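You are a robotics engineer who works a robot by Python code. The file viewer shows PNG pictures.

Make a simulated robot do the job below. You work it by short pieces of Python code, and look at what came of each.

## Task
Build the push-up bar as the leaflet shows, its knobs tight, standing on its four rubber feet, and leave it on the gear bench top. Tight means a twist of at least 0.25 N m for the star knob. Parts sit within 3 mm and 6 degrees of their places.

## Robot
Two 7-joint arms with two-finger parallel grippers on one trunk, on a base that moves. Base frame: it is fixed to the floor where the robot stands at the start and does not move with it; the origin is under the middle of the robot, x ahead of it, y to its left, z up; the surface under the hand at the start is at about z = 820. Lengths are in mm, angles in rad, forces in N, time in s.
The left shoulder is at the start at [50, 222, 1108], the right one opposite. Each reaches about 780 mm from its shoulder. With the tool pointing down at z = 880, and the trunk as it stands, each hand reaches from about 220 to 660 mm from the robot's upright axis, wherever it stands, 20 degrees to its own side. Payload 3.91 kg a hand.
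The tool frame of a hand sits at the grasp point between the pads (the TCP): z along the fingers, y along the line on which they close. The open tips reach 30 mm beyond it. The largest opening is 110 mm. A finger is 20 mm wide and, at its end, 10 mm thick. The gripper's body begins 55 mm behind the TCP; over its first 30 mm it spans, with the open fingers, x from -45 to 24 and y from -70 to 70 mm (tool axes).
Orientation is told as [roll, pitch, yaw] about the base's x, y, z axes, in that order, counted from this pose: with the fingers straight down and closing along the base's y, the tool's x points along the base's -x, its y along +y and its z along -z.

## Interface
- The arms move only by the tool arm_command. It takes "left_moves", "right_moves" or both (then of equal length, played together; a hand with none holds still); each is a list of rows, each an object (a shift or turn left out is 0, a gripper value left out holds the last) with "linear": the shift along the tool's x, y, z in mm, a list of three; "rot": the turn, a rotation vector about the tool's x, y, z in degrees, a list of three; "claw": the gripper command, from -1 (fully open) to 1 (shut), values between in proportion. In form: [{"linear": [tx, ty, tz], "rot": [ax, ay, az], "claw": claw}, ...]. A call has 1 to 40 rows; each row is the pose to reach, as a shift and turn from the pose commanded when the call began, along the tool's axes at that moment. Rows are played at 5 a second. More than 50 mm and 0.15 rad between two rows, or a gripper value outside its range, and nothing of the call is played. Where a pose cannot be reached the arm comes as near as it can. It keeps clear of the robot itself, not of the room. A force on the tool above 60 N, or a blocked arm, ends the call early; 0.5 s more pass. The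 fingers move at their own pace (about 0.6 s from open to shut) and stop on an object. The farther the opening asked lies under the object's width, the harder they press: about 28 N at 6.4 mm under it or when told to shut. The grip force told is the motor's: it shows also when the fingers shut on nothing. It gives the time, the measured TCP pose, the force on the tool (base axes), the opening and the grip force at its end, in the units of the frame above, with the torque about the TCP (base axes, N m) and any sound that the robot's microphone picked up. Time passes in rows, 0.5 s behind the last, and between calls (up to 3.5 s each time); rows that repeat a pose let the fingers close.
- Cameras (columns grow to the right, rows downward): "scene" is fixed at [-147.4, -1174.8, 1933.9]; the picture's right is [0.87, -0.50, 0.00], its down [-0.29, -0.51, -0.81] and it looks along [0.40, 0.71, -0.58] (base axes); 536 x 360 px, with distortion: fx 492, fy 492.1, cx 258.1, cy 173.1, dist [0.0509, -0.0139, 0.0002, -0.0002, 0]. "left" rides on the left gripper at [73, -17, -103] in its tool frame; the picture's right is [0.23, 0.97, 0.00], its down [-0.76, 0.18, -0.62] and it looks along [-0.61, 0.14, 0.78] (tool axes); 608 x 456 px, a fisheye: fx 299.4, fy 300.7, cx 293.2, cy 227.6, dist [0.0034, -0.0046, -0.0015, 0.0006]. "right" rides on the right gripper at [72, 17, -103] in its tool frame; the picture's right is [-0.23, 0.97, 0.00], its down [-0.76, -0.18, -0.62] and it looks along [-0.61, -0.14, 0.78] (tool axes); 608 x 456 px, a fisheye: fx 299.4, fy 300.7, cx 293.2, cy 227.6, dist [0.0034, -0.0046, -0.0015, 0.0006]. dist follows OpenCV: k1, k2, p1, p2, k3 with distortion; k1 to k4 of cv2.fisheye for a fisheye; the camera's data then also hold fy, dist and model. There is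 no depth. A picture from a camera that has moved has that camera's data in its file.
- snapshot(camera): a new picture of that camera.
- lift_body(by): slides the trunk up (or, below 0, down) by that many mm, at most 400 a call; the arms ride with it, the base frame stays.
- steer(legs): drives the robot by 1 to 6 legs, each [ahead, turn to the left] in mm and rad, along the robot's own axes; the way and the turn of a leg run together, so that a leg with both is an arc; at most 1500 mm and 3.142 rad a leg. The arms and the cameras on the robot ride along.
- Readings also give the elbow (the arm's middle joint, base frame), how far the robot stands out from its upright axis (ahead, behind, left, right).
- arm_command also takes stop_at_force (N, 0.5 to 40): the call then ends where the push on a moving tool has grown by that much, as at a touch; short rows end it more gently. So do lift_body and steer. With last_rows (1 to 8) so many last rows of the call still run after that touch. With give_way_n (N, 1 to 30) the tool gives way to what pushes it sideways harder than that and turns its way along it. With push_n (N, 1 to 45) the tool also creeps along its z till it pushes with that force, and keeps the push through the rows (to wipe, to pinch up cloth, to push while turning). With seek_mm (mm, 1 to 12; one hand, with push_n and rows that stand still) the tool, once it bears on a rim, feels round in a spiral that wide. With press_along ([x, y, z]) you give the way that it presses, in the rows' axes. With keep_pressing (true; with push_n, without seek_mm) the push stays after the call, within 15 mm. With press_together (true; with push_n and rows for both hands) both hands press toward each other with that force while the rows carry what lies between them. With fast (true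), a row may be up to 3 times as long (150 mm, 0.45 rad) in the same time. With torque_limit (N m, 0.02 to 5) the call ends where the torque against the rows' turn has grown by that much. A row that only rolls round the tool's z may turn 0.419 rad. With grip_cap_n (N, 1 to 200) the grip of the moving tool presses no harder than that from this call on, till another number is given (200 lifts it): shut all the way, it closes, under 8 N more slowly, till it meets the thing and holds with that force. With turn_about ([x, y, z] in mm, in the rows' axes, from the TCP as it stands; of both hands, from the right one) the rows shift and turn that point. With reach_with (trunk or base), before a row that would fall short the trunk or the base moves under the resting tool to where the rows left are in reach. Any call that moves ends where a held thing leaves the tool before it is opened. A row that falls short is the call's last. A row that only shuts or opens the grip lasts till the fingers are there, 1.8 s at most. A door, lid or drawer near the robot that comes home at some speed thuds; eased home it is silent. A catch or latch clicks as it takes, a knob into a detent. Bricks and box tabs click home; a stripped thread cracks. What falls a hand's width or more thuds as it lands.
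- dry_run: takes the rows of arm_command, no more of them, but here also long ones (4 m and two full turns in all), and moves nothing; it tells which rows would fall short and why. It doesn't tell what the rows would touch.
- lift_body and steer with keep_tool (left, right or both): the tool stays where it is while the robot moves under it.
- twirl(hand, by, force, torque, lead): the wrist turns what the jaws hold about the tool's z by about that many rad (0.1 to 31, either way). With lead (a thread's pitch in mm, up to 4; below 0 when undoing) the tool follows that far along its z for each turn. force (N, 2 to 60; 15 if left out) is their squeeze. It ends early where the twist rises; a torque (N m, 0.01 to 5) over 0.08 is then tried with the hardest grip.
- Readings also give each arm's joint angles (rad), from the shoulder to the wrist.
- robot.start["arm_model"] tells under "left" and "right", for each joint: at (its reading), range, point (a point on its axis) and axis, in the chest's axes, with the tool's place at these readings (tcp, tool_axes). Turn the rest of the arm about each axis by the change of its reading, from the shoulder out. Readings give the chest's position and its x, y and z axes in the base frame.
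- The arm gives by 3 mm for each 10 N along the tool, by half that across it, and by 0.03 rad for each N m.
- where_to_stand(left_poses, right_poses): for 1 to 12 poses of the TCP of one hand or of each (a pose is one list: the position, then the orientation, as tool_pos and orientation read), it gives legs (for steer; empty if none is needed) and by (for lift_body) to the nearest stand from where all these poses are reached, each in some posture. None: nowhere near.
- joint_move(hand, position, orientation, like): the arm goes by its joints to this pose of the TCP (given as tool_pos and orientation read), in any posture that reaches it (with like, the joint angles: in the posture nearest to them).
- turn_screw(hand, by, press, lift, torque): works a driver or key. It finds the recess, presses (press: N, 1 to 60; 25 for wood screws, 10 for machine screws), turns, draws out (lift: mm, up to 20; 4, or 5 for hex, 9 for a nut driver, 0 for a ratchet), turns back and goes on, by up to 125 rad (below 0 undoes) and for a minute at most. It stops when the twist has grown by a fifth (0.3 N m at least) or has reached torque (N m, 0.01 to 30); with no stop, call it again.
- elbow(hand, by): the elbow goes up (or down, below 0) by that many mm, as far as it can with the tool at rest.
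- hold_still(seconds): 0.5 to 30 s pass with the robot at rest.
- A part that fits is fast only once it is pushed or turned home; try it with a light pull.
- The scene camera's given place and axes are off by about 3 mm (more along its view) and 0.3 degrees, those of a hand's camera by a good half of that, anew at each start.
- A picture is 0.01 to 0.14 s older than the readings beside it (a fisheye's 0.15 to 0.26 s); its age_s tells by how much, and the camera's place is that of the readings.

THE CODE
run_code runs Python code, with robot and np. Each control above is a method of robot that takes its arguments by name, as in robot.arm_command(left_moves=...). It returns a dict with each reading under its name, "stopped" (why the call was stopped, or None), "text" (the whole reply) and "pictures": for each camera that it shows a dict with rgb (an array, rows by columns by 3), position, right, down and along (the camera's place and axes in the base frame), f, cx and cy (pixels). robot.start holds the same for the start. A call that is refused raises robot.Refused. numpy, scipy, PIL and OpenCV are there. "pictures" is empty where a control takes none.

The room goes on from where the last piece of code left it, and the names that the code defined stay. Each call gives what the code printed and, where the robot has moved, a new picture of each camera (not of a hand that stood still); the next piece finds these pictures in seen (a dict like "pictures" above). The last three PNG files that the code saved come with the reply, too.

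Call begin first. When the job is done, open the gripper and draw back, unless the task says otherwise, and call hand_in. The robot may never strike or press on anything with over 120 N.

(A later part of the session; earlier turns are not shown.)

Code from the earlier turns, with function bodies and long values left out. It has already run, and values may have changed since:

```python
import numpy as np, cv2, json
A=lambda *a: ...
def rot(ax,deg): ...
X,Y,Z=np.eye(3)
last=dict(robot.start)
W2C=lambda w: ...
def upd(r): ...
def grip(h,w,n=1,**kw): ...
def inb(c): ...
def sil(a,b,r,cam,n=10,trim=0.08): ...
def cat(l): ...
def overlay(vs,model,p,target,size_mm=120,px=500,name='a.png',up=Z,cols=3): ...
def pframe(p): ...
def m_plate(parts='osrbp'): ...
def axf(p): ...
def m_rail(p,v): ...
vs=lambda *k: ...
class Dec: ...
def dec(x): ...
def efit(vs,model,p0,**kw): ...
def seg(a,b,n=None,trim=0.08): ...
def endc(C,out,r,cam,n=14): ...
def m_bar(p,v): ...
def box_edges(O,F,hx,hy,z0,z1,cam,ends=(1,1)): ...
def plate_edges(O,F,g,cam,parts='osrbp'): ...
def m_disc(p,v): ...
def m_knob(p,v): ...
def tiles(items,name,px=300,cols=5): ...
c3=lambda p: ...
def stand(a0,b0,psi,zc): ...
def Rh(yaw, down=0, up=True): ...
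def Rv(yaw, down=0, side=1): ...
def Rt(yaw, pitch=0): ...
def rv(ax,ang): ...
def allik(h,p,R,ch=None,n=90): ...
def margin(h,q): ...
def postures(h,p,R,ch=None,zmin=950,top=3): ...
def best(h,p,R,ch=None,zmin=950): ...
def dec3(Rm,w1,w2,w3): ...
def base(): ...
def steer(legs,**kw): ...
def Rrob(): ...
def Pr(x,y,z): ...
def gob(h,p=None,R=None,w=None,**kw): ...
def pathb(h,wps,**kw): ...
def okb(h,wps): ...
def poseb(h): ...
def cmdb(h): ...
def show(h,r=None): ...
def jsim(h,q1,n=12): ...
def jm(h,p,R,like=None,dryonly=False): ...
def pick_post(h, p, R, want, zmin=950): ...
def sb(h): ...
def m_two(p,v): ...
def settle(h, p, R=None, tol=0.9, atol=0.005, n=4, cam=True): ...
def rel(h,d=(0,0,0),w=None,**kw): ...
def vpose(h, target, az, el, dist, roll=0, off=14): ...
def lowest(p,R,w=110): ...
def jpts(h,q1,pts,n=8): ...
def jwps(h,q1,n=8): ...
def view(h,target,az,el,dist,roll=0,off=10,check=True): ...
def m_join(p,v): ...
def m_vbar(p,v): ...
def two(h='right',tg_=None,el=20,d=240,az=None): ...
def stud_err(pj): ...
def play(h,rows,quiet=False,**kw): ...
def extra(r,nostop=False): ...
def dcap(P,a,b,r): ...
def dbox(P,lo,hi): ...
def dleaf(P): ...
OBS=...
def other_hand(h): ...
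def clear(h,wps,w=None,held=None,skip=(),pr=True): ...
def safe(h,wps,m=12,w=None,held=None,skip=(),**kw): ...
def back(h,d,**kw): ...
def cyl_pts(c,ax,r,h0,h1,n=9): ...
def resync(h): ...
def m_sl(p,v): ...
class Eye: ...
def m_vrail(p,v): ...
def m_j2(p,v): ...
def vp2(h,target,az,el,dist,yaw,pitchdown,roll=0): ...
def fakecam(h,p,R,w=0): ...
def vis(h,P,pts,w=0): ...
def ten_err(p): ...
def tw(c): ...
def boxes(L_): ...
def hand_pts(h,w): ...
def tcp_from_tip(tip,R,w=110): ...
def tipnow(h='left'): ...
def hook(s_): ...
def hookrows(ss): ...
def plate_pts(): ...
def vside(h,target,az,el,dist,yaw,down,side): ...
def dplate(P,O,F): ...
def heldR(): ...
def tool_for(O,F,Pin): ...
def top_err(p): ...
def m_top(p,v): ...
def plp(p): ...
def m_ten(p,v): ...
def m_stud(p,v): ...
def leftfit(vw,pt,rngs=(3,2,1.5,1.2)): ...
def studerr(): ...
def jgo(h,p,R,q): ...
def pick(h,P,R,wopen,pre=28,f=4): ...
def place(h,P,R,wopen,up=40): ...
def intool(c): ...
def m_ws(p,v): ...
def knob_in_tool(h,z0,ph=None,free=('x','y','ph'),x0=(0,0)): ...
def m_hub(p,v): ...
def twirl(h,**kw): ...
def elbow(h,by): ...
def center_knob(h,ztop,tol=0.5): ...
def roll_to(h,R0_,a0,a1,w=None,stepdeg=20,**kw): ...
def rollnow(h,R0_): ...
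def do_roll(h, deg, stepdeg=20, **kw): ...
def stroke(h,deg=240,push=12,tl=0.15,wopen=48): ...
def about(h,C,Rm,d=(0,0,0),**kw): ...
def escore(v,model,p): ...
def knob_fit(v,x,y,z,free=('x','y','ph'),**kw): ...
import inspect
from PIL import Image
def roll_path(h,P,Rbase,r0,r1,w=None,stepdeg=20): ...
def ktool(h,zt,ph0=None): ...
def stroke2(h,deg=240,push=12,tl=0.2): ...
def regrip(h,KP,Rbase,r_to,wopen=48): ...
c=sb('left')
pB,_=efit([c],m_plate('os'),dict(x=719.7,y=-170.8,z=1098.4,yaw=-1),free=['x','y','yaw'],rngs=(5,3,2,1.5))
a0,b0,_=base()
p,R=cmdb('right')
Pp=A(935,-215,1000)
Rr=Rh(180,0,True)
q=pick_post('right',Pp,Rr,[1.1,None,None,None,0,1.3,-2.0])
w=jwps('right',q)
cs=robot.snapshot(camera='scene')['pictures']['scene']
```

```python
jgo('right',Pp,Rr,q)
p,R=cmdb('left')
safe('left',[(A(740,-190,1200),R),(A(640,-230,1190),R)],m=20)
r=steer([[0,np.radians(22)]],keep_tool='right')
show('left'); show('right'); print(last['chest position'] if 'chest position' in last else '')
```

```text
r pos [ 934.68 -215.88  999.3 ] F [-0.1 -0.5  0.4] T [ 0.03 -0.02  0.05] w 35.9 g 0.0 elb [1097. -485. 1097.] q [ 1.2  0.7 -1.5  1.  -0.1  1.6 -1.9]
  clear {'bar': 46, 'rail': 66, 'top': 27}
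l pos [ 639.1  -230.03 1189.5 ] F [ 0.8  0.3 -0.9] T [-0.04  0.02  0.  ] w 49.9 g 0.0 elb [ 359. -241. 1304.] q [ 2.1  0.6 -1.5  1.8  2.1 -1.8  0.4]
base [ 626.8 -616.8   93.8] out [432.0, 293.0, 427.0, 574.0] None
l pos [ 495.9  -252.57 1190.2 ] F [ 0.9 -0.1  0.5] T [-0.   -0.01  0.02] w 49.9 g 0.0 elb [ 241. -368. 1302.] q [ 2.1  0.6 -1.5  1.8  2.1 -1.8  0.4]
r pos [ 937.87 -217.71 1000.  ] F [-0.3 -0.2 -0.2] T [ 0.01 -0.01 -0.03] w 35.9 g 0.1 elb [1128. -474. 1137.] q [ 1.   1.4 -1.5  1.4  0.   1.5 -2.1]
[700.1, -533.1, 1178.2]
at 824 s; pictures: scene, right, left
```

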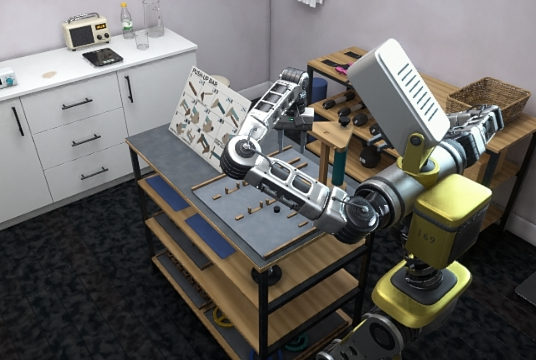

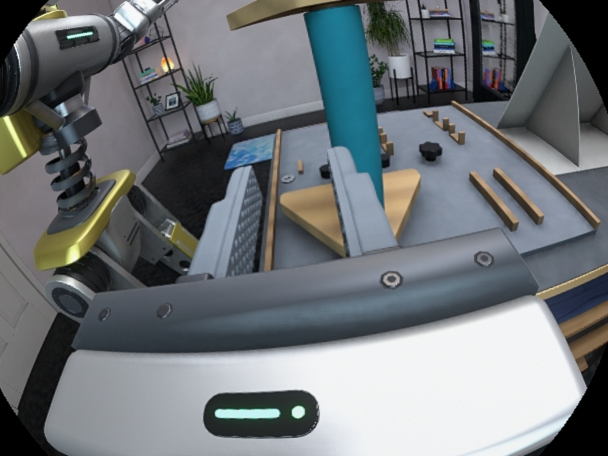

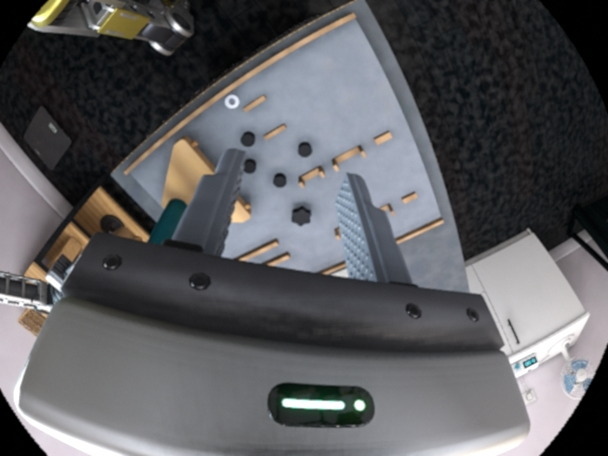

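```python
def asm_dist(P,O,F,knob2=False):
    # O: square hole on the inner face of plate A; F: x to the apex, z from A to B
    L_=(P-O)@F; I=np.eye(3)
    d=[dplate(L_,A(0,0,0),I),dplate(L_,A(0,0,238),I),dcap(L_,A(76.3,0,20),A(76.3,0,200),21),dcap(L_,A(0,0,10),A(0,0,210),15),dcap(L_,A(76.3,0,240),A(76.3,0,250),20),dcap(L_,A(76.3,0,-20),A(76.3,0,-26),5)]
    if knob2: d.append(dcap(L_,A(76.3,0,-20),A(76.3,0,-30),20))
    return np.min(d,0)
Hg=A(708,-170,843.5)
def tipped(th): 
    F=rot(Y,-th); return Hg+F@A(28,0,17.4),F
def sweep(P): return np.min([asm_dist(P,*tipped(t)) for t in range(0,91,5)],0)
for az,el,dist,yaw,pd in [(60,12,270,50,45),(65,12,290,50,45),(70,15,290,50,45),(70,15,290,45,40),(75,15,300,45,40),(60,12,300,40,40),(80,15,290,50,45)]:
    p,R=vp2('left',A(745,-170,885),az,el,dist,yaw,pd)
    P=p+hand_pts('left',80)@R.T
    print((az,el,dist,yaw,pd),p.round(),'sweep %.0f bench %.0f'%(sweep(P).min(),OBS['rim'](P).min()),'wr',(p-R[:,2]*190).round(),best('left',p,R,zmin=900))
    print('   ',vis('left',(p,R),[A(812,-170,860),A(708,-260,843),A(708,-170,843),A(700,-170,947),A(770,-170,930)],80))
```

```text
(60, 12, 270, 50, 45) [ 680. -292.  920.] sweep 24 bench 54 wr [ 594. -395. 1054.] [m0.30 q1 1.8 q5 0.4 q6 -1.0 q7 2.0 ez1230] [m0.30 q1 0.4 q5 0.1 q6 -1.5 q7 0.5 ez904] [m0.12 q1 1.7 q5 -2.7 q6 1.1 q7 -1.3 ez1201]
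    [35, 92, 26, 0, 3]
(65, 12, 290, 50, 45) [ 692. -321.  924.] sweep 33 bench 55 wr [ 606. -424. 1058.] [m0.25 q1 1.7 q5 0.4 q6 -1.2 q7 1.9 ez1209] [m0.15 q1 1.8 q5 -2.7 q6 1.1 q7 -1.1 ez1237]
    [60, 68, 9, 0, 8]
(70, 15, 290, 50, 45) [ 716. -327.  939.] sweep 39 bench 70 wr [ 630. -430. 1073.] [m0.29 q1 1.0 q5 0.3 q6 -1.5 q7 1.2 ez1008] [m0.25 q1 1.8 q5 -2.6 q6 1.1 q7 -1.1 ez1245]
    [66, 70, 29, 0, 22]
(70, 15, 290, 45, 40) [ 726. -332.  950.] sweep 47 bench 82 wr [ 623. -435. 1072.] [m0.26 q1 1.8 q5 0.4 q6 -1.2 q7 2.0 ez1229] [m0.12 q1 1.9 q5 -2.7 q6 1.1 q7 -1.0 ez1258]
    [46, 76, 61, 0, 0]
(75, 15, 300, 45, 40) [ 747. -349.  952.] sweep 63 bench 85 wr [ 644. -452. 1074.] [m0.29 q1 1.0 q5 0.2 q6 -1.5 q7 1.2 ez1013] [m0.17 q1 1.8 q5 -2.7 q6 1.2 q7 -1.1 ez1236]
    [27, 84, 74, 12, 0]
(60, 12, 300, 40, 40) [ 684. -330.  937.] sweep 43 bench 69 wr [ 572. -424. 1059.] [m0.16 q1 0.3 q5 0.1 q6 -1.4 q7 0.4 ez901] [m0.16 q1 1.7 q5 0.2 q6 -1.1 q7 1.9 ez1219]
    [59, 79, 38, 0, 26]
(80, 15, 290, 50, 45) [ 763. -340.  939.] sweep 52 bench 70 wr [ 677. -443. 1073.] [m0.37 q1 0.9 q5 0.2 q6 -1.6 q7 1.1 ez983] [m0.25 q1 1.5 q5 -2.6 q6 1.4 q7 -1.4 ez1149]
    [22, 89, 57, 0, 0]
at 824 s; pictures: none, as the robot has not moved
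```

```python
pE,RE=vp2('left',A(745,-170,885),70,15,295,45,40)
print(sweep(pE+hand_pts('left',110)@RE.T).min(), vis('left',(pE,RE),[A(812,-170,860),A(708,-260,843),A(708,-170,843),A(700,-170,947),A(770,-170,930)],110))
p1=pE+A(-110,-10,60)
q=pick_post('left',p1,RE,[1.8,None,None,None,0.4,-1.1,2.0])
w=jwps('left',q); jpts('left',q,[(0,0,30),(90,-17,-110)]); c_=clear('left',w)
if c_>30:
    jgo('left',p1,RE,q)
    safe('left',[(pE,RE,W2C(110))],m=25,w=110)
    cl=sb('left'); overlay([cl],None,None,A(750,-170,900),260,800)
```

```text
44.14318295991161 [71, 78, 57, 0, 20]
Traceback (most recent call last):
  File "code129", line 5, in <module>
    q=pick_post('left',p1,RE,[1.8,None,None,None,0.4,-1.1,2.0])
  File "code32", line 7, in pick_post
    i=cost.argmin(); print('  post',q[i],'m %.2f'%m[i],'elb',iB(e[i]).round()); return q[i]
ValueError: attempt to get argmin of an empty sequence
at 824 s; pictures: none, as the robot has not moved
```

```python
print(pE, best('left',pE,RE,zmin=900))
for d in [(-40,0,30),(-30,20,0),(0,-10,40),(-60,30,20)]:
    print(d,best('left',pE+A(*d),RE,zmin=900))
q=pick_post('left',pE,RE,[1.8,None,None,None,0.4,-1.1,2.0])
w=jwps('left',q); jpts('left',q,[(0,0,30),(90,-17,-110)]); c_=clear('left',w)
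```

```text
[ 724.49 -336.77  951.07] [m0.25 q1 1.8 q5 0.4 q6 -1.2 q7 2.0 ez1230] [m0.12 q1 1.9 q5 -2.7 q6 1.1 q7 -1.0 ez1259]
(-40, 0, 30) [m0.09 q1 1.3 q5 -2.8 q6 1.4 q7 -1.7 ez1108] [m0.09 q1 0.7 q5 0.2 q6 -1.6 q7 0.8 ez953] [m0.09 q1 2.2 q5 0.4 q6 -1.0 q7 2.3 ez1330]
(-30, 20, 0) [m0.20 q1 0.4 q5 0.1 q6 -1.5 q7 0.5 ez912] [m0.20 q1 1.9 q5 0.3 q6 -1.1 q7 2.2 ez1272] [m0.06 q1 1.7 q5 -2.8 q6 1.2 q7 -1.3 ez1199]
(0, -10, 40) [m0.18 q1 1.6 q5 -2.6 q6 1.3 q7 -1.4 ez1191] [m0.18 q1 1.1 q5 0.4 q6 -1.6 q7 1.2 ez1052]
(-60, 30, 20) [m0.12 q1 1.7 q5 0.4 q6 -1.1 q7 1.7 ez1200] [m0.10 q1 1.5 q5 -2.8 q6 1.2 q7 -1.7 ez1149]
  post [ 1.81 -0.12 -2.12  2.27  0.4  -1.18  2.03] m 0.25 elb [ 434. -294. 1237.]
   [ 495. -253. 1190.] [ 495. -253. 1160.] [ 444. -329. 1300.] elb [ 240. -366. 1303.]
   [ 518. -228. 1144.] [ 514. -222. 1114.] [ 489. -328. 1242.] elb [ 266. -347. 1299.]
   [ 543. -210. 1103.] [ 538. -200. 1075.] [ 526. -329. 1180.] elb [ 292. -331. 1293.]
   [ 575. -203. 1067.] [ 571. -188. 1042.] [ 557. -335. 1121.] elb [ 320. -317. 1284.]
   [ 613. -210. 1035.] [ 612. -191. 1012.] [ 583. -346. 1067.] elb [ 348. -307. 1274.]
   [ 654. -233. 1005.] [ 658. -213.  984.] [ 607. -368. 1020.] elb [ 377. -299. 1263.]
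   [ 694. -276.  977.] [ 704. -256.  957.] [ 626. -402.  981.] elb [ 406. -295. 1250.]
   [ 725. -337.  951.] [ 741. -321.  932.] [ 636. -449.  953.] elb [ 434. -294. 1237.]
  clear {'rail': 45, 'top': -8}
at 824 s; pictures: none, as the robot has not moved
```

```python
w2=[w[1],w[2],(w[3][0]+A(0,-10,-10),w[3][1]),(w[4][0]+A(-5,-30,-25),w[4][1]),(w[5][0]+A(-10,-45,-30),w[5][1]),(w[6][0]+A(-10,-35,-20),w[6][1]),(pE,RE)]
print(clear('left',w2), okb('left',w2))
if clear('left',w2)>25 and okb('left',w2):
    pathb('left',w2,astep=0.1); grip('left',100,quiet=True)
    cl=sb('left'); overlay([cl],None,None,A(750,-170,900),260,800)
```

```text
clear {'rail': 65, 'top': -3}
-3.4337071365619067 True
  clear {'rail': 65, 'top': -3}
at 824 s; pictures: scene
```

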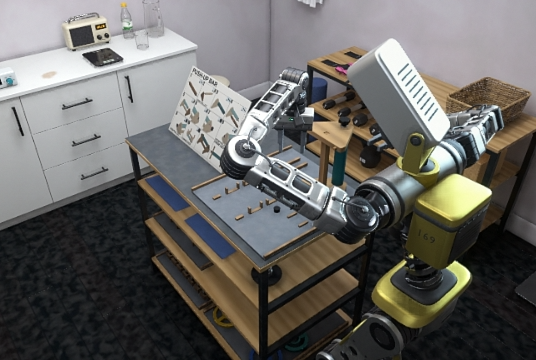

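```python
for p,R in w2:
    P=p+hand_pts('left',50)@R.T; d=OBS['top'](P); i=d.argmin(); print(p.round(),'%.0f'%d[i],hand_pts('left',50)[i],P[i].round())
# forearm of the final posture against the sweep
el=A(434,-294,1237); wr=pE-RE[:,2]*190
print(sweep(np.linspace(el,wr,10))-50)
```

```text
[ 536. -214. 1113.] 76 [-45. -70. -55.] [ 627. -229. 1151.]
[ 562. -204. 1080.] 34 [-45. -70. -55.] [ 653. -223. 1116.]
[ 593. -215. 1041.] -1 [-45. -70. -70.] [ 683. -250. 1091.]
[ 623. -247.  999.] 20 [-45.   -23.33 -85.  ] [ 665. -285. 1080.]
[ 654. -287.  968.] 46 [-45.    23.33 -70.  ] [ 645. -301. 1053.]
[ 688. -318.  953.] 65 [-45.    46.67 -70.  ] [ 647. -315. 1039.]
[ 724. -337.  951.] 63 [-45.  70. -85.] [ 649. -313. 1040.]
[159.08 147.04 127.38 106.03  89.8   81.41  82.56  92.71 108.5  124.69]
at 824 s; pictures: none, as the robot has not moved
```

```python
w3=[(w[1][0]+A(-20,0,0),w[1][1]),(w[2][0]+A(-40,0,-20),w[2][1]),(w[3][0]+A(-45,-5,-45),w[3][1]),(w[4][0]+A(-35,-30,-50),w[4][1]),(w[5][0]+A(-20,-45,-35),w[5][1]),(w[6][0]+A(-10,-35,-20),w[6][1]),(pE,RE)]
c_=clear('left',w3); o=okb('left',w3); print(c_,o)
if c_>25 and o:
    pathb('left',w3,astep=0.1); grip('left',100,quiet=True)
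    cl=sb('left'); overlay([cl],None,None,A(750,-170,900),260,800)
```

```text
clear {'plateR': 69, 'top': 28}
28.55358857805504 True
l pos [ 724.27 -336.69  950.2 ] F [-0.5 -0.2  0.9] T [0.   0.02 0.02] w 49.9 g 0.0 elb [ 393. -287. 1163.] q [ 1.5  0.  -2.   2.3  0.3 -1.3  1.7]
at 830 s; pictures: scene, left, a.png
```

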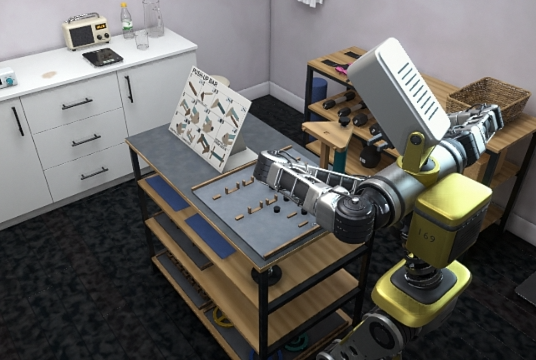

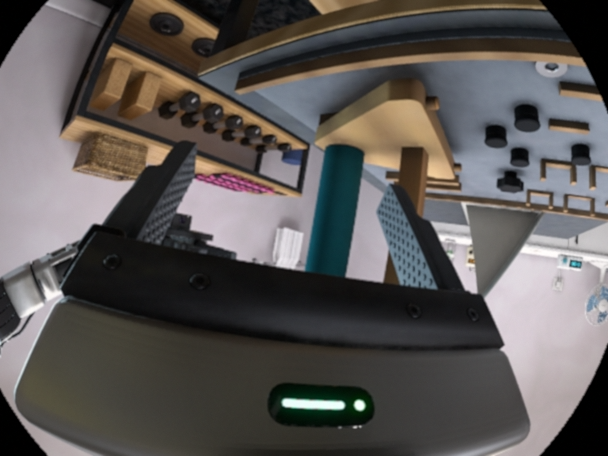

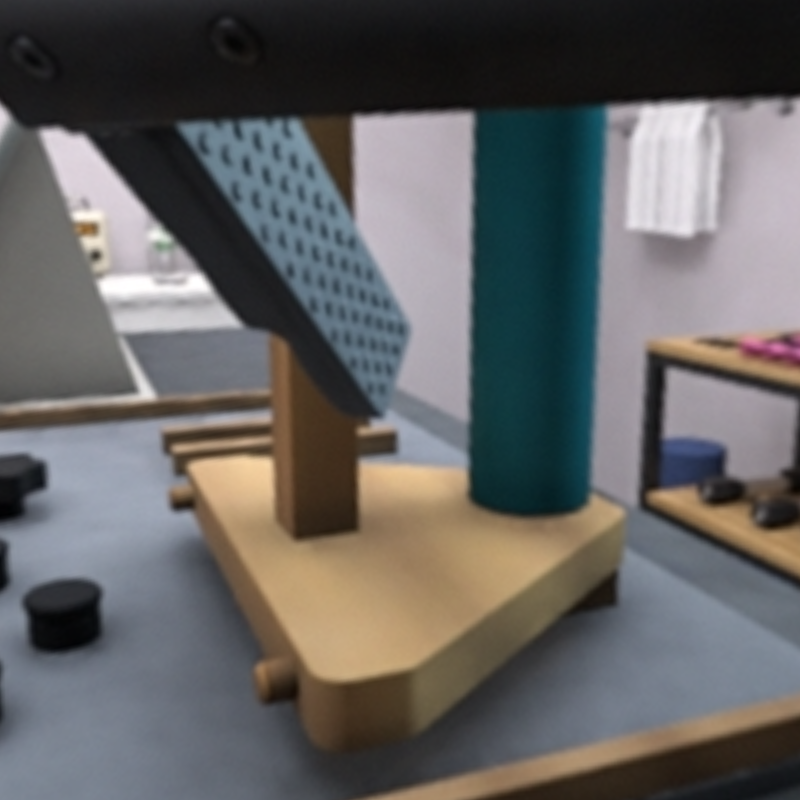

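```python
pA,_=efit([cl],m_plate('obp'),dict(x=719.7,y=-170.5,z=860.4,yaw=0),free=['x','y','yaw'],rngs=(5,3,2,1.5))
Rr=Rh(180,0,True)
safe('right',[(A(880,-171,930),Rr,W2C(70)),(A(860,-171,899),Rr)],m=12,w=70)
cr=sb('right'); cl=sb('left')
def m_tube(p,v):
    O,F=axf(p); ax=F[:,2]
    return sil(O+ax*p['h0'],O+ax*p['h1'],p['r'],v['position'],14,0.03)
ps,_=efit([cr,cl],m_tube,dict(x=796.5,y=-170,z=900,F=np.eye(3),h0=-35,h1=70,r=21),free=['x','y','r'],rngs=(5,3,2,1.5))
overlay([cl,cr],lambda p,v:m_plate('obp')(pA,v)+m_tube(p,v),ps,A(770,-170,900),240,700)
```

```text
x=720.83(0.47) y=-172.38(0.57) yaw=0.52(0.11) | n [84] med 0.12 dv 0.34
  clear {'bench': 27, 'plateR': 28, 'bar': 25}
r pos [ 860.57 -170.05  897.5 ] F [0.7 0.4 0.3] T [ 0.03 -0.01 -0.04] w 69.7 g 0.0 elb [1075. -402. 1070.] q [ 0.9  1.  -1.5  1.1  0.   1.4 -2.2]
x=798.26(0.43) y=-169.68(0.41) r=21.12(0.06) | n [28, 28] med 0.12 dv 0.15
at 833 s; pictures: scene, right, a.png
```

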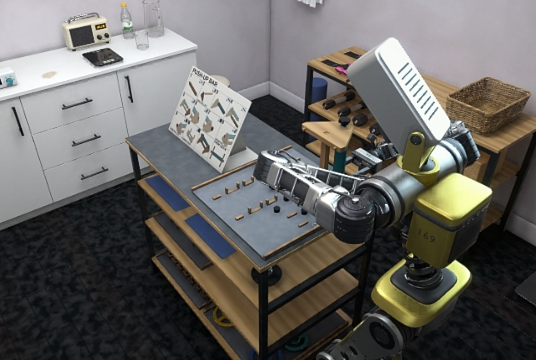

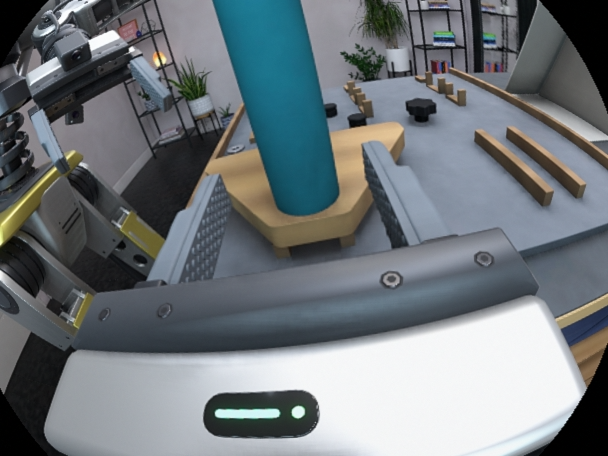

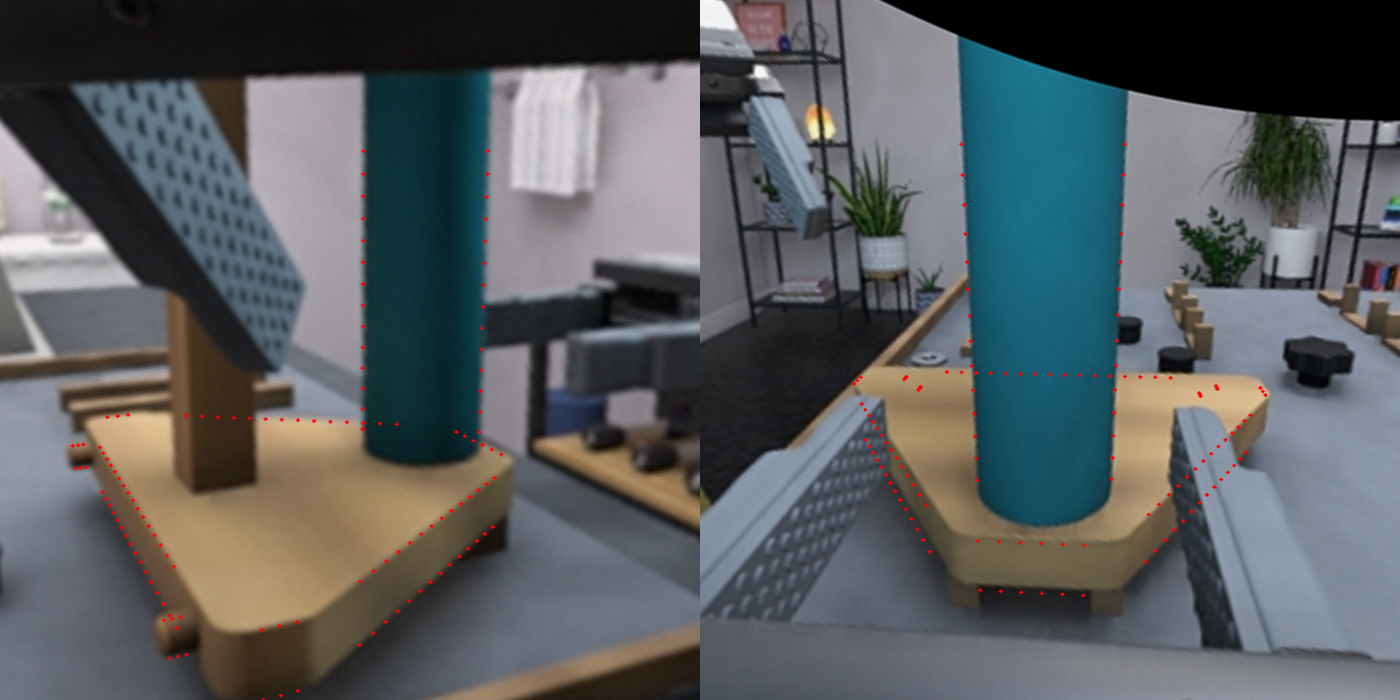

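```python
gob('right',A(803,-170.3,899),Rr,step=10,stop_at_force=5)
c=sb('right'); g=intool(c)
pt,_=efit([g],m_tube,dict(x=0,y=0,z=5,F=rot(Y,90),h0=5,h1=60,r=21.1),free=['y','z'],rngs=(5,3,2,1.5),shift=0)
if abs(pt['y'])>0.8: rel('right',c['T'][1]@A(0,pt['y']*0.8,0))
grip('right',46,quiet=True); grip('right',0,2,grip_cap_n=200)
rel('right',(17,0,0),step=1.5,stop_at_force=10)
cl=sb('left')
pA,_=efit([cl],m_plate('obp'),dict(x=736,y=-172,z=860.4,yaw=0),free=['x','y','yaw'],rngs=(6,3,2,1.5))
overlay([cl],m_plate('obp'),pA,A(770,-170,900),240,700)
```

```text
r pos [ 803.69 -170.03  900.  ] F [ 0.3 -0.6 -0.7] T [0.02 0.06 0.03] w 69.7 g 0.1 elb [1068. -395. 1063.] q [ 0.9  1.  -1.5  1.3 -0.   1.2 -2.2]
y=0.77(0.04) z=6.11(0.15) | n [28] med 0.12 dv 0.0
r pos [ 803.81 -169.94  899.9 ] F [-0.9  0.2  0.6] T [ 0.03 -0.03  0.  ] w 41.2 g 28.0 elb [1068. -395. 1063.] q [ 0.9  1.  -1.5  1.3 -0.   1.2 -2.2]
r pos [ 817.31 -169.98  899.  ] F [-1.8 -0.2  1.4] T [0.06 0.04 0.07] w 41.2 g 28.2 elb [1073. -394. 1066.] q [ 0.9  1.  -1.5  1.2  0.   1.3 -2.2]
x=734.19(0.48) y=-173.29(0.58) yaw=1.45(0.12) | n [83] med 0.14 dv 0.3
at 841 s; pictures: scene, right, a.png
```

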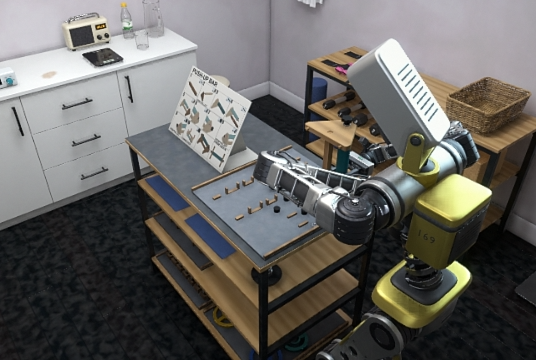

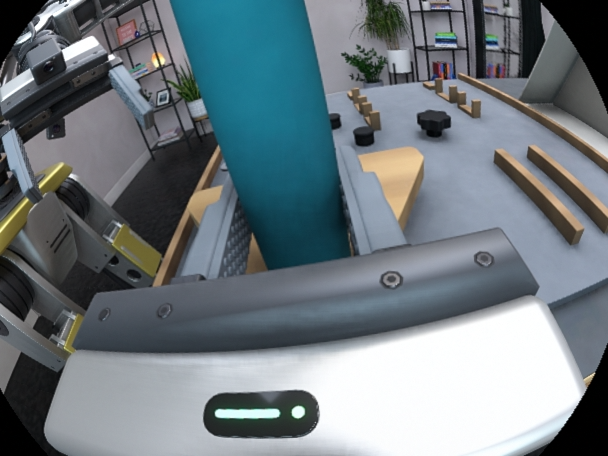

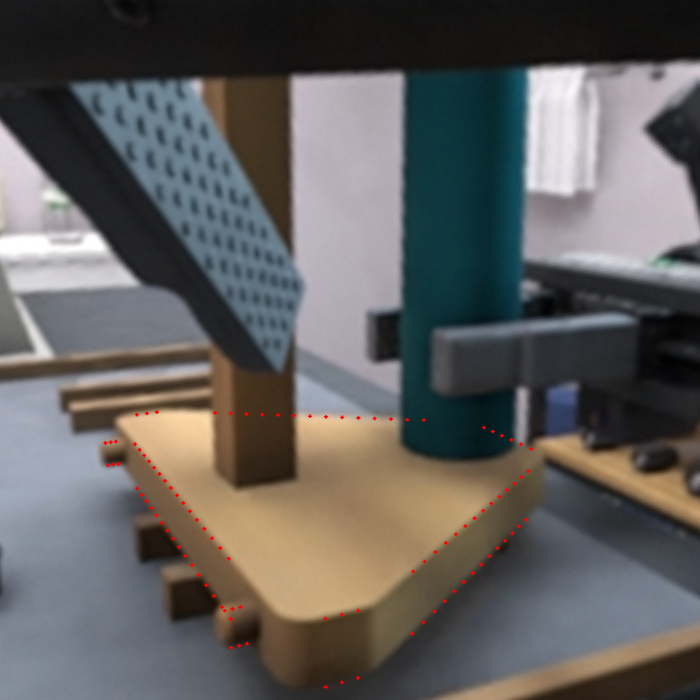

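```python
rel('right',(4,0,0),step=1.5,stop_at_force=10)
rel('right',(-1.5,0,0),quiet=True)
grip('right',46,quiet=True); grip('right',62,quiet=True)
rel('right',(0,0,74),step=8,stop_at_force=5)
c=sb('right'); g=intool(c)
pt,_=efit([g],m_tube,dict(x=0,y=0,z=5,F=rot(Y,90),h0=5,h1=60,r=21.1),free=['y','z'],rngs=(5,3,2,1.5),shift=0)
cl=sb('left')
pA,_=efit([cl],m_plate('obp'),dict(x=737,y=-173,z=860.4,yaw=1.4),free=['x','y','yaw'],rngs=(6,3,2,1.5))
overlay([cl],m_plate('obp'),pA,A(770,-170,900),240,700)
print(c['T'][0])
```

```text
r pos [ 823.12 -170.33  899.7 ] F [-3.   0.7  0.7] T [ 0.03  0.04 -0.01] w 41.2 g 27.9 elb [1075. -397. 1068.] q [ 0.9  1.  -1.5  1.2  0.   1.3 -2.2]
r pos [ 821.01 -171.07  973.3 ] F [ 1.3  0.  -0.6] T [-0.01  0.03 -0.02] w 61.9 g 0.0 elb [1096. -415. 1102.] q [ 1.   1.1 -1.5  1.5 -0.   1.2 -2.1]
y=0.16(0.04) z=5.15(0.18) | n [23] med 0.14 dv 0.0
x=737.97(0.49) y=-173.89(0.59) yaw=1.60(0.12) | n [85] med 0.13 dv 0.66
[ 820.5  -170.54  974.11]
at 848 s; pictures: scene, right, a.png
```

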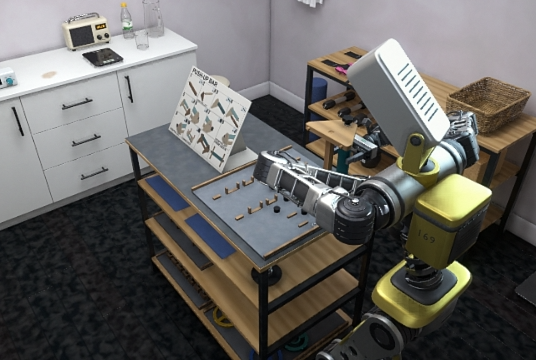

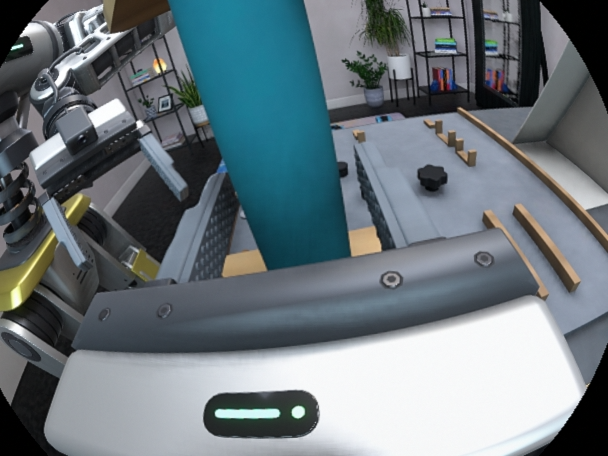

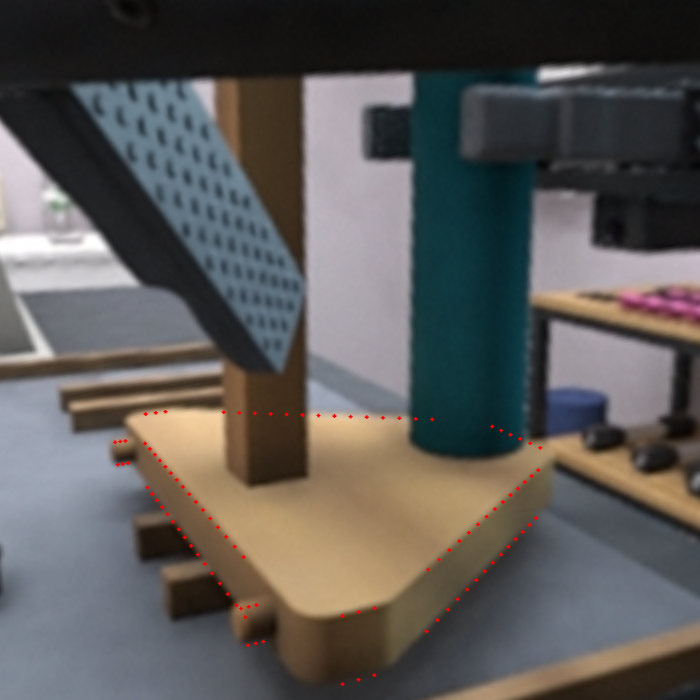

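```python
grip('right',46,quiet=True); grip('right',0,2)
ax_=rot(Z,1.3)@Y
Hg=A(711,-172.5,843.5)
rel('right',(0,0,1.0),quiet=True)
P0,R0g=cmdb('right'); P0=P0.copy(); R0g=R0g.copy(); Hc=Hg+Z*1.0
def tip_pose(th,d=(0,0,0)):
    Rm=rot(ax_,-th); return Hc+Rm@(P0-Hc)+A(*d),Rm@R0g
print(okb('right',[tip_pose(t) for t in range(10,81,10)]))
shots=[]
for t0,t1 in ((0,4),(4,8),(8,12)):
    pathb('right',[tip_pose(t) for t in np.linspace(t0,t1,5)[1:]],stop_at_force=14); shots.append(sb('left'))
overlay(shots,None,None,A(765,-170,880),170,530)
```

```text
r pos [ 820.91 -171.05  973.5 ] F [-0.3 -0.1  0.4] T [-0.01  0.   -0.03] w 40.7 g 28.1 elb [1095. -412. 1102.] q [ 1.   1.1 -1.5  1.5 -0.   1.2 -2.1]
True
r pos [ 812.97 -170.02  981.4 ] F [ 0.3  0.4 -0.1] T [ 0.03  0.18 -0.01] w 40.7 g 28.3 elb [1102. -415. 1112.] q [ 1.   1.2 -1.5  1.5 -0.1  1.1 -2. ]
r pos [ 804.61 -170.75  988.  ] F [ 0.6 -0.5 -0.7] T [ 0.01  0.17 -0.05] w 40.7 g 27.8 elb [1105. -415. 1118.] q [ 1.1  1.2 -1.5  1.6 -0.1  1.1 -1.9]
r pos [ 792.43 -171.39  995.  ] F [-0.1  0.4 -1.1] T [ 0.01  0.06 -0.02] w 40.7 g 28.1 elb [1104. -415. 1123.] q [ 1.2  1.2 -1.5  1.6 -0.2  1.  -1.8]
at 855 s; pictures: scene, right, a.png
```

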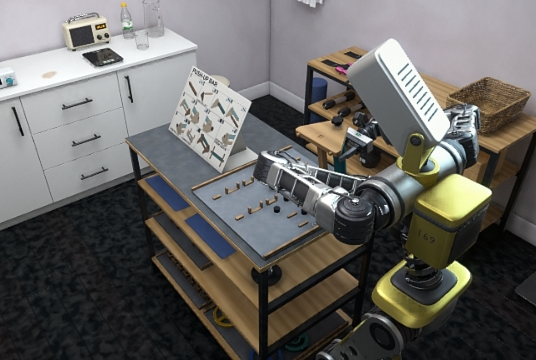

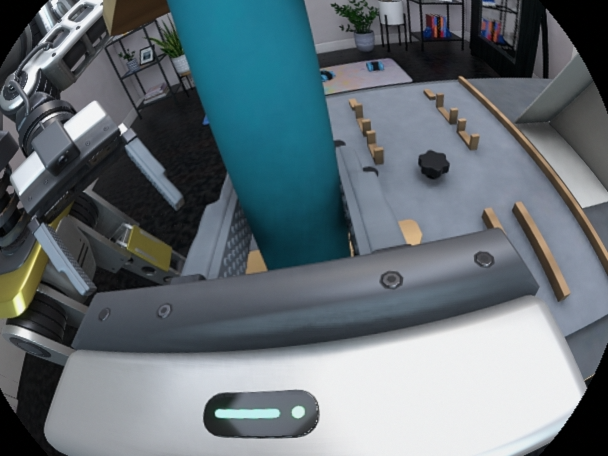

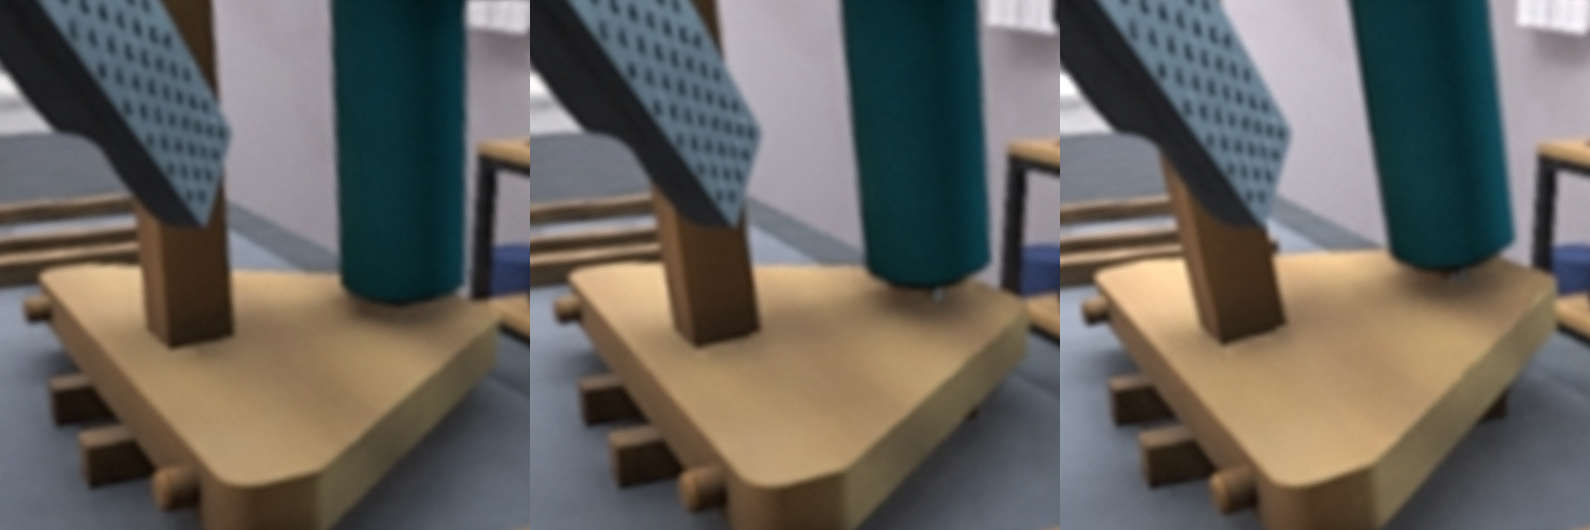

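```python
def fitA(v,th,H=Hg,lag=4,pr=True):
    best_=None
    for lg in (lag-3,lag,lag+3):
        t=th-lg; F=rot(Z,1.5)@rot(Y,-t); O=H+A(-0.8,-1.3,0)+F@A(28,0,16.9)
        p,_=efit([v],m_plate('obp'),dict(x=O[0],y=O[1],z=O[2],yaw=1.5,ty=-t),free=['x','z','yaw','ty'],rngs=(4,3,2,1.5),verbose=False)
        s=escore(v,m_plate('obp'),p)
        if best_ is None or s>best_[0]: best_=(s,p)
    p=best_[1]; O,F=pframe(p); print('  A tilt %.1f yaw %.1f'%(-p['ty'],p['yaw']),'hinge',(O+F@A(-28,0,-17.4)).round(1),'score %.1f'%best_[0]); return p
fits=[fitA(shots[-1],12)]; shots=shots[-1:]
for t0,t1 in ((12,20),(20,36)):
    r=pathb('right',[tip_pose(t) for t in np.arange(t0+1.5,t1+0.1,(t1-t0-1.5)/6)],stop_at_force=14); shots.append(sb('left')); fits.append(fitA(shots[-1],t1))
    if r['stopped']: break
mp={id(s):f for s,f in zip(shots,fits)}
overlay(shots,lambda p,v:m_plate('obp')(mp[id(v)],v),None,A(755,-170,890),190,530)
```

```text
A tilt 5.6 yaw 1.6 hinge [ 710.5 -173.8  843.3] score 7.1
r pos [ 771.22 -170.05 1005.  ] F [-0.2 -0.1 -0.4] T [-0.01  0.12 -0.03] w 40.7 g 27.8 elb [1103. -405. 1142.] q [ 1.3  1.2 -1.6  1.7 -0.4  0.9 -1.6]
  A tilt 13.8 yaw 1.6 hinge [ 710.8 -173.8  843.1] score 6.5
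r pos [ 724.63 -171.66 1014.7 ] F [-0.7 -0.6 -0.8] T [ 0.01 -0.07  0.  ] w 40.7 g 27.4 elb [1083. -373. 1177.] q [ 1.6  1.1 -1.8  1.9 -0.8  0.8 -1.1]
  A tilt 30.8 yaw 1.5 hinge [ 711.7 -173.8  842.9] score 6.7
at 860 s; pictures: scene, right, a.png
```

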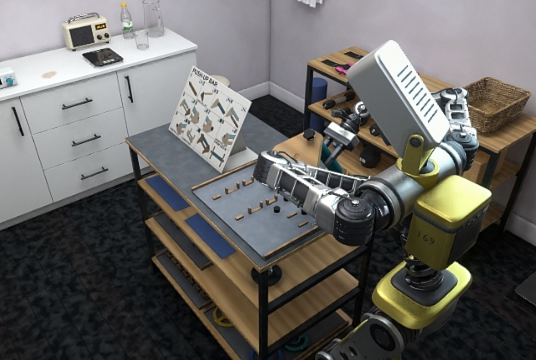

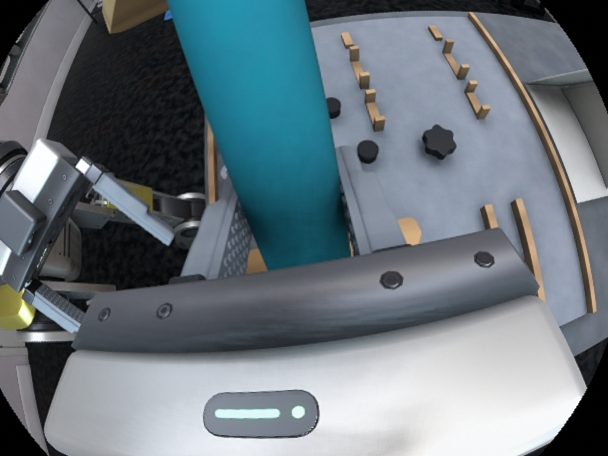

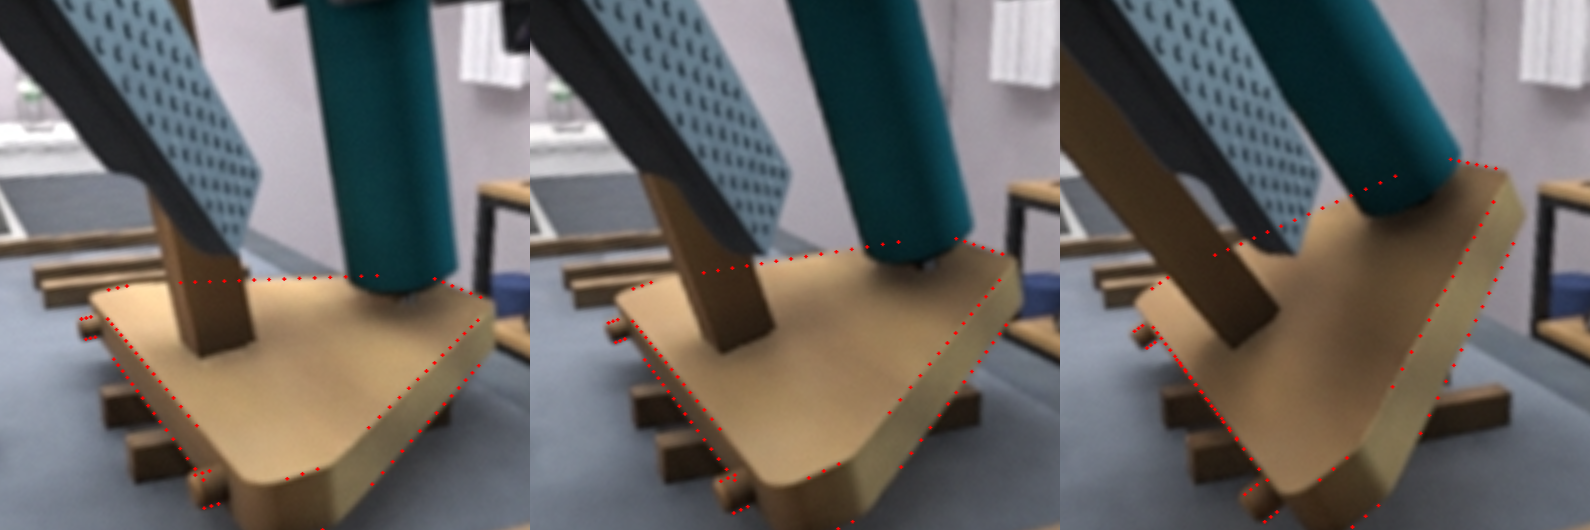

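```python
shots=[];fits=[]
print(clear('right',[tip_pose(t) for t in (50,65,80)],skip=('bar','rail','top','plateR')))
for t0,t1 in ((36,52),(52,68),(68,80)):
    r=pathb('right',[tip_pose(t) for t in np.linspace(t0,t1,9)[1:]],stop_at_force=14); shots.append(sb('left')); fits.append(fitA(shots[-1],t1,lag=5))
    if r['stopped']: break
mp={id(s):f for s,f in zip(shots,fits)}
overlay(shots,lambda p,v:m_plate('obp')(mp[id(v)],v),None,A(715,-170,900),220,530)
```

```text
clear {'other': 51}
51.663746110607654
r pos [ 678.78 -174.48 1012.5 ] F [-2.  -0.5 -2.8] T [-0.06 -0.03 -0.03] w 40.7 g 28.0 elb [1036. -327. 1219.] q [ 1.8  0.8 -1.9  1.9 -1.1  0.8 -0.7]
  A tilt 46.7 yaw 1.5 hinge [ 711.6 -173.8  843.3] score 5.7
r pos [ 634.8  -173.81  996.3 ] F [-0.8 -0.3 -1.8] T [ 0.01 -0.26  0.  ] w 40.7 g 28.1 elb [ 959. -287. 1259.] q [ 1.9  0.5 -2.   1.8 -1.2  0.9 -0.4]
  A tilt 63.4 yaw 1.3 hinge [ 713.3 -173.8  843.3] score 6.0
r pos [ 602.2  -175.62  976.1 ] F [-0.5  0.4 -5. ] T [-0.01 -0.29  0.03] w 40.7 g 27.9 elb [ 887. -271. 1268.] q [ 1.9  0.3 -2.1  1.6 -1.2  1.  -0.3]
  A tilt 76.6 yaw 1.1 hinge [ 714.8 -173.8  843.3] score 5.7
at 869 s; pictures: scene, right, a.png
```

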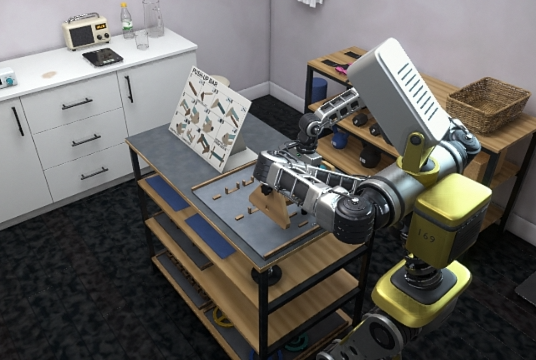

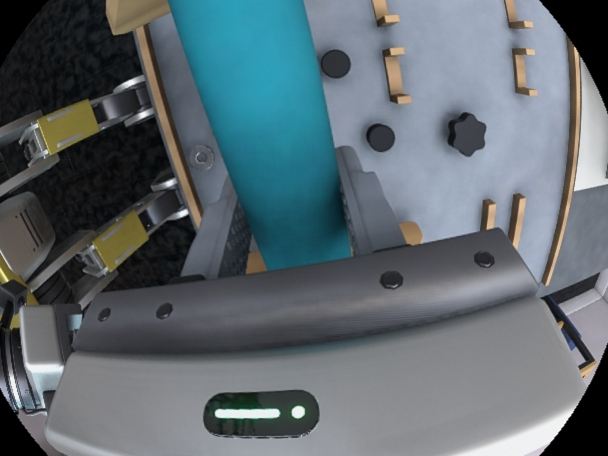

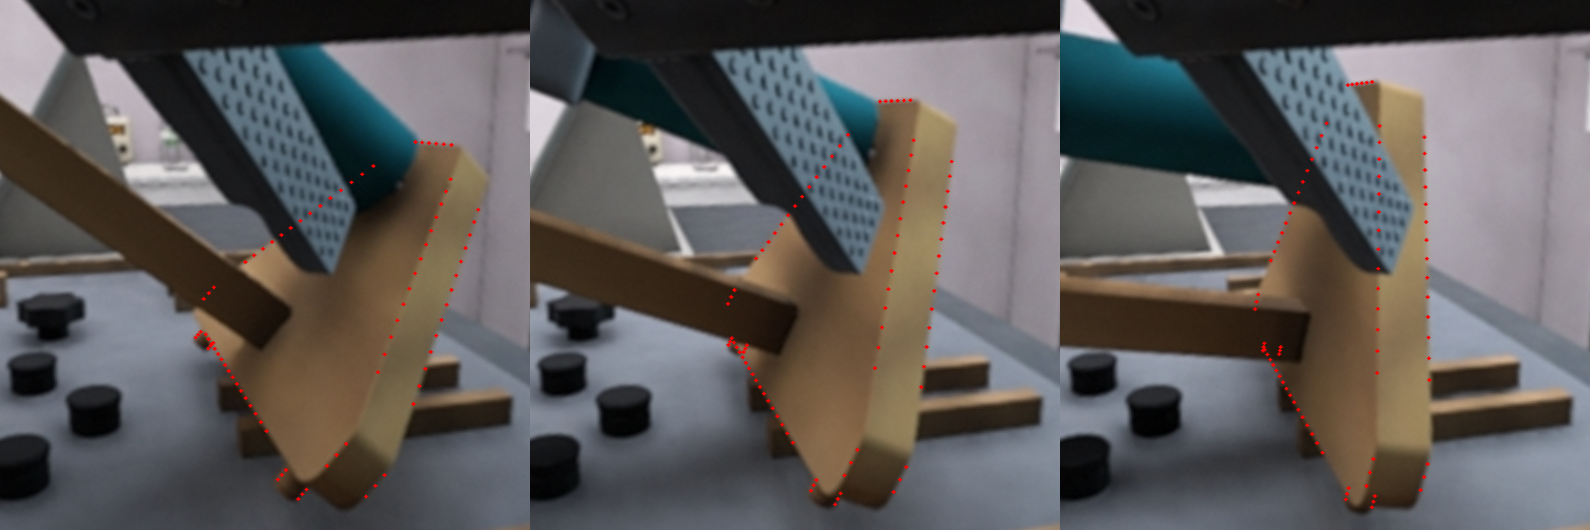

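```python
p80,R80=cmdb('right'); p80=p80.copy(); R80=R80.copy()
Cb=A(480,-175,890)
def lev(d): Rm=rot(ax_,-d); return Cb+Rm@(p80-Cb),Rm@R80
print(okb('right',[lev(5),lev(10.5)]), clear('right',[lev(5),lev(10.5)],skip=('bar','rail','top','plateR')))
pathb('right',[lev(d) for d in np.linspace(0,10.5,12)[1:]],stop_at_force=10)
cl=sb('left'); cr=sb('right')
overlay([cl],None,None,A(690,-170,920),300,700,name='a.png')
print(cr['T'])
Image.fromarray(np.hstack([cl['rgb'],cr['rgb']])).save('b.png')
```

```text
clear {'other': 53}
True 53.59956231941108
r pos [ 584.96 -175.6   997.2 ] F [-0.2 -0.2 -6.5] T [ 0.01 -0.02  0.01] w 40.7 g 28.0 elb [ 836. -275. 1288.] q [ 2.   0.1 -2.1  1.5 -1.1  1.2 -0.3]
(array([ 585.05, -174.73,  997.36]), array([[-1.  , -0.02,  0.01],
       [-0.02,  1.  ,  0.03],
       [-0.01,  0.03, -1.  ]]))
at 872 s; pictures: scene, right, a.png, b.png
```

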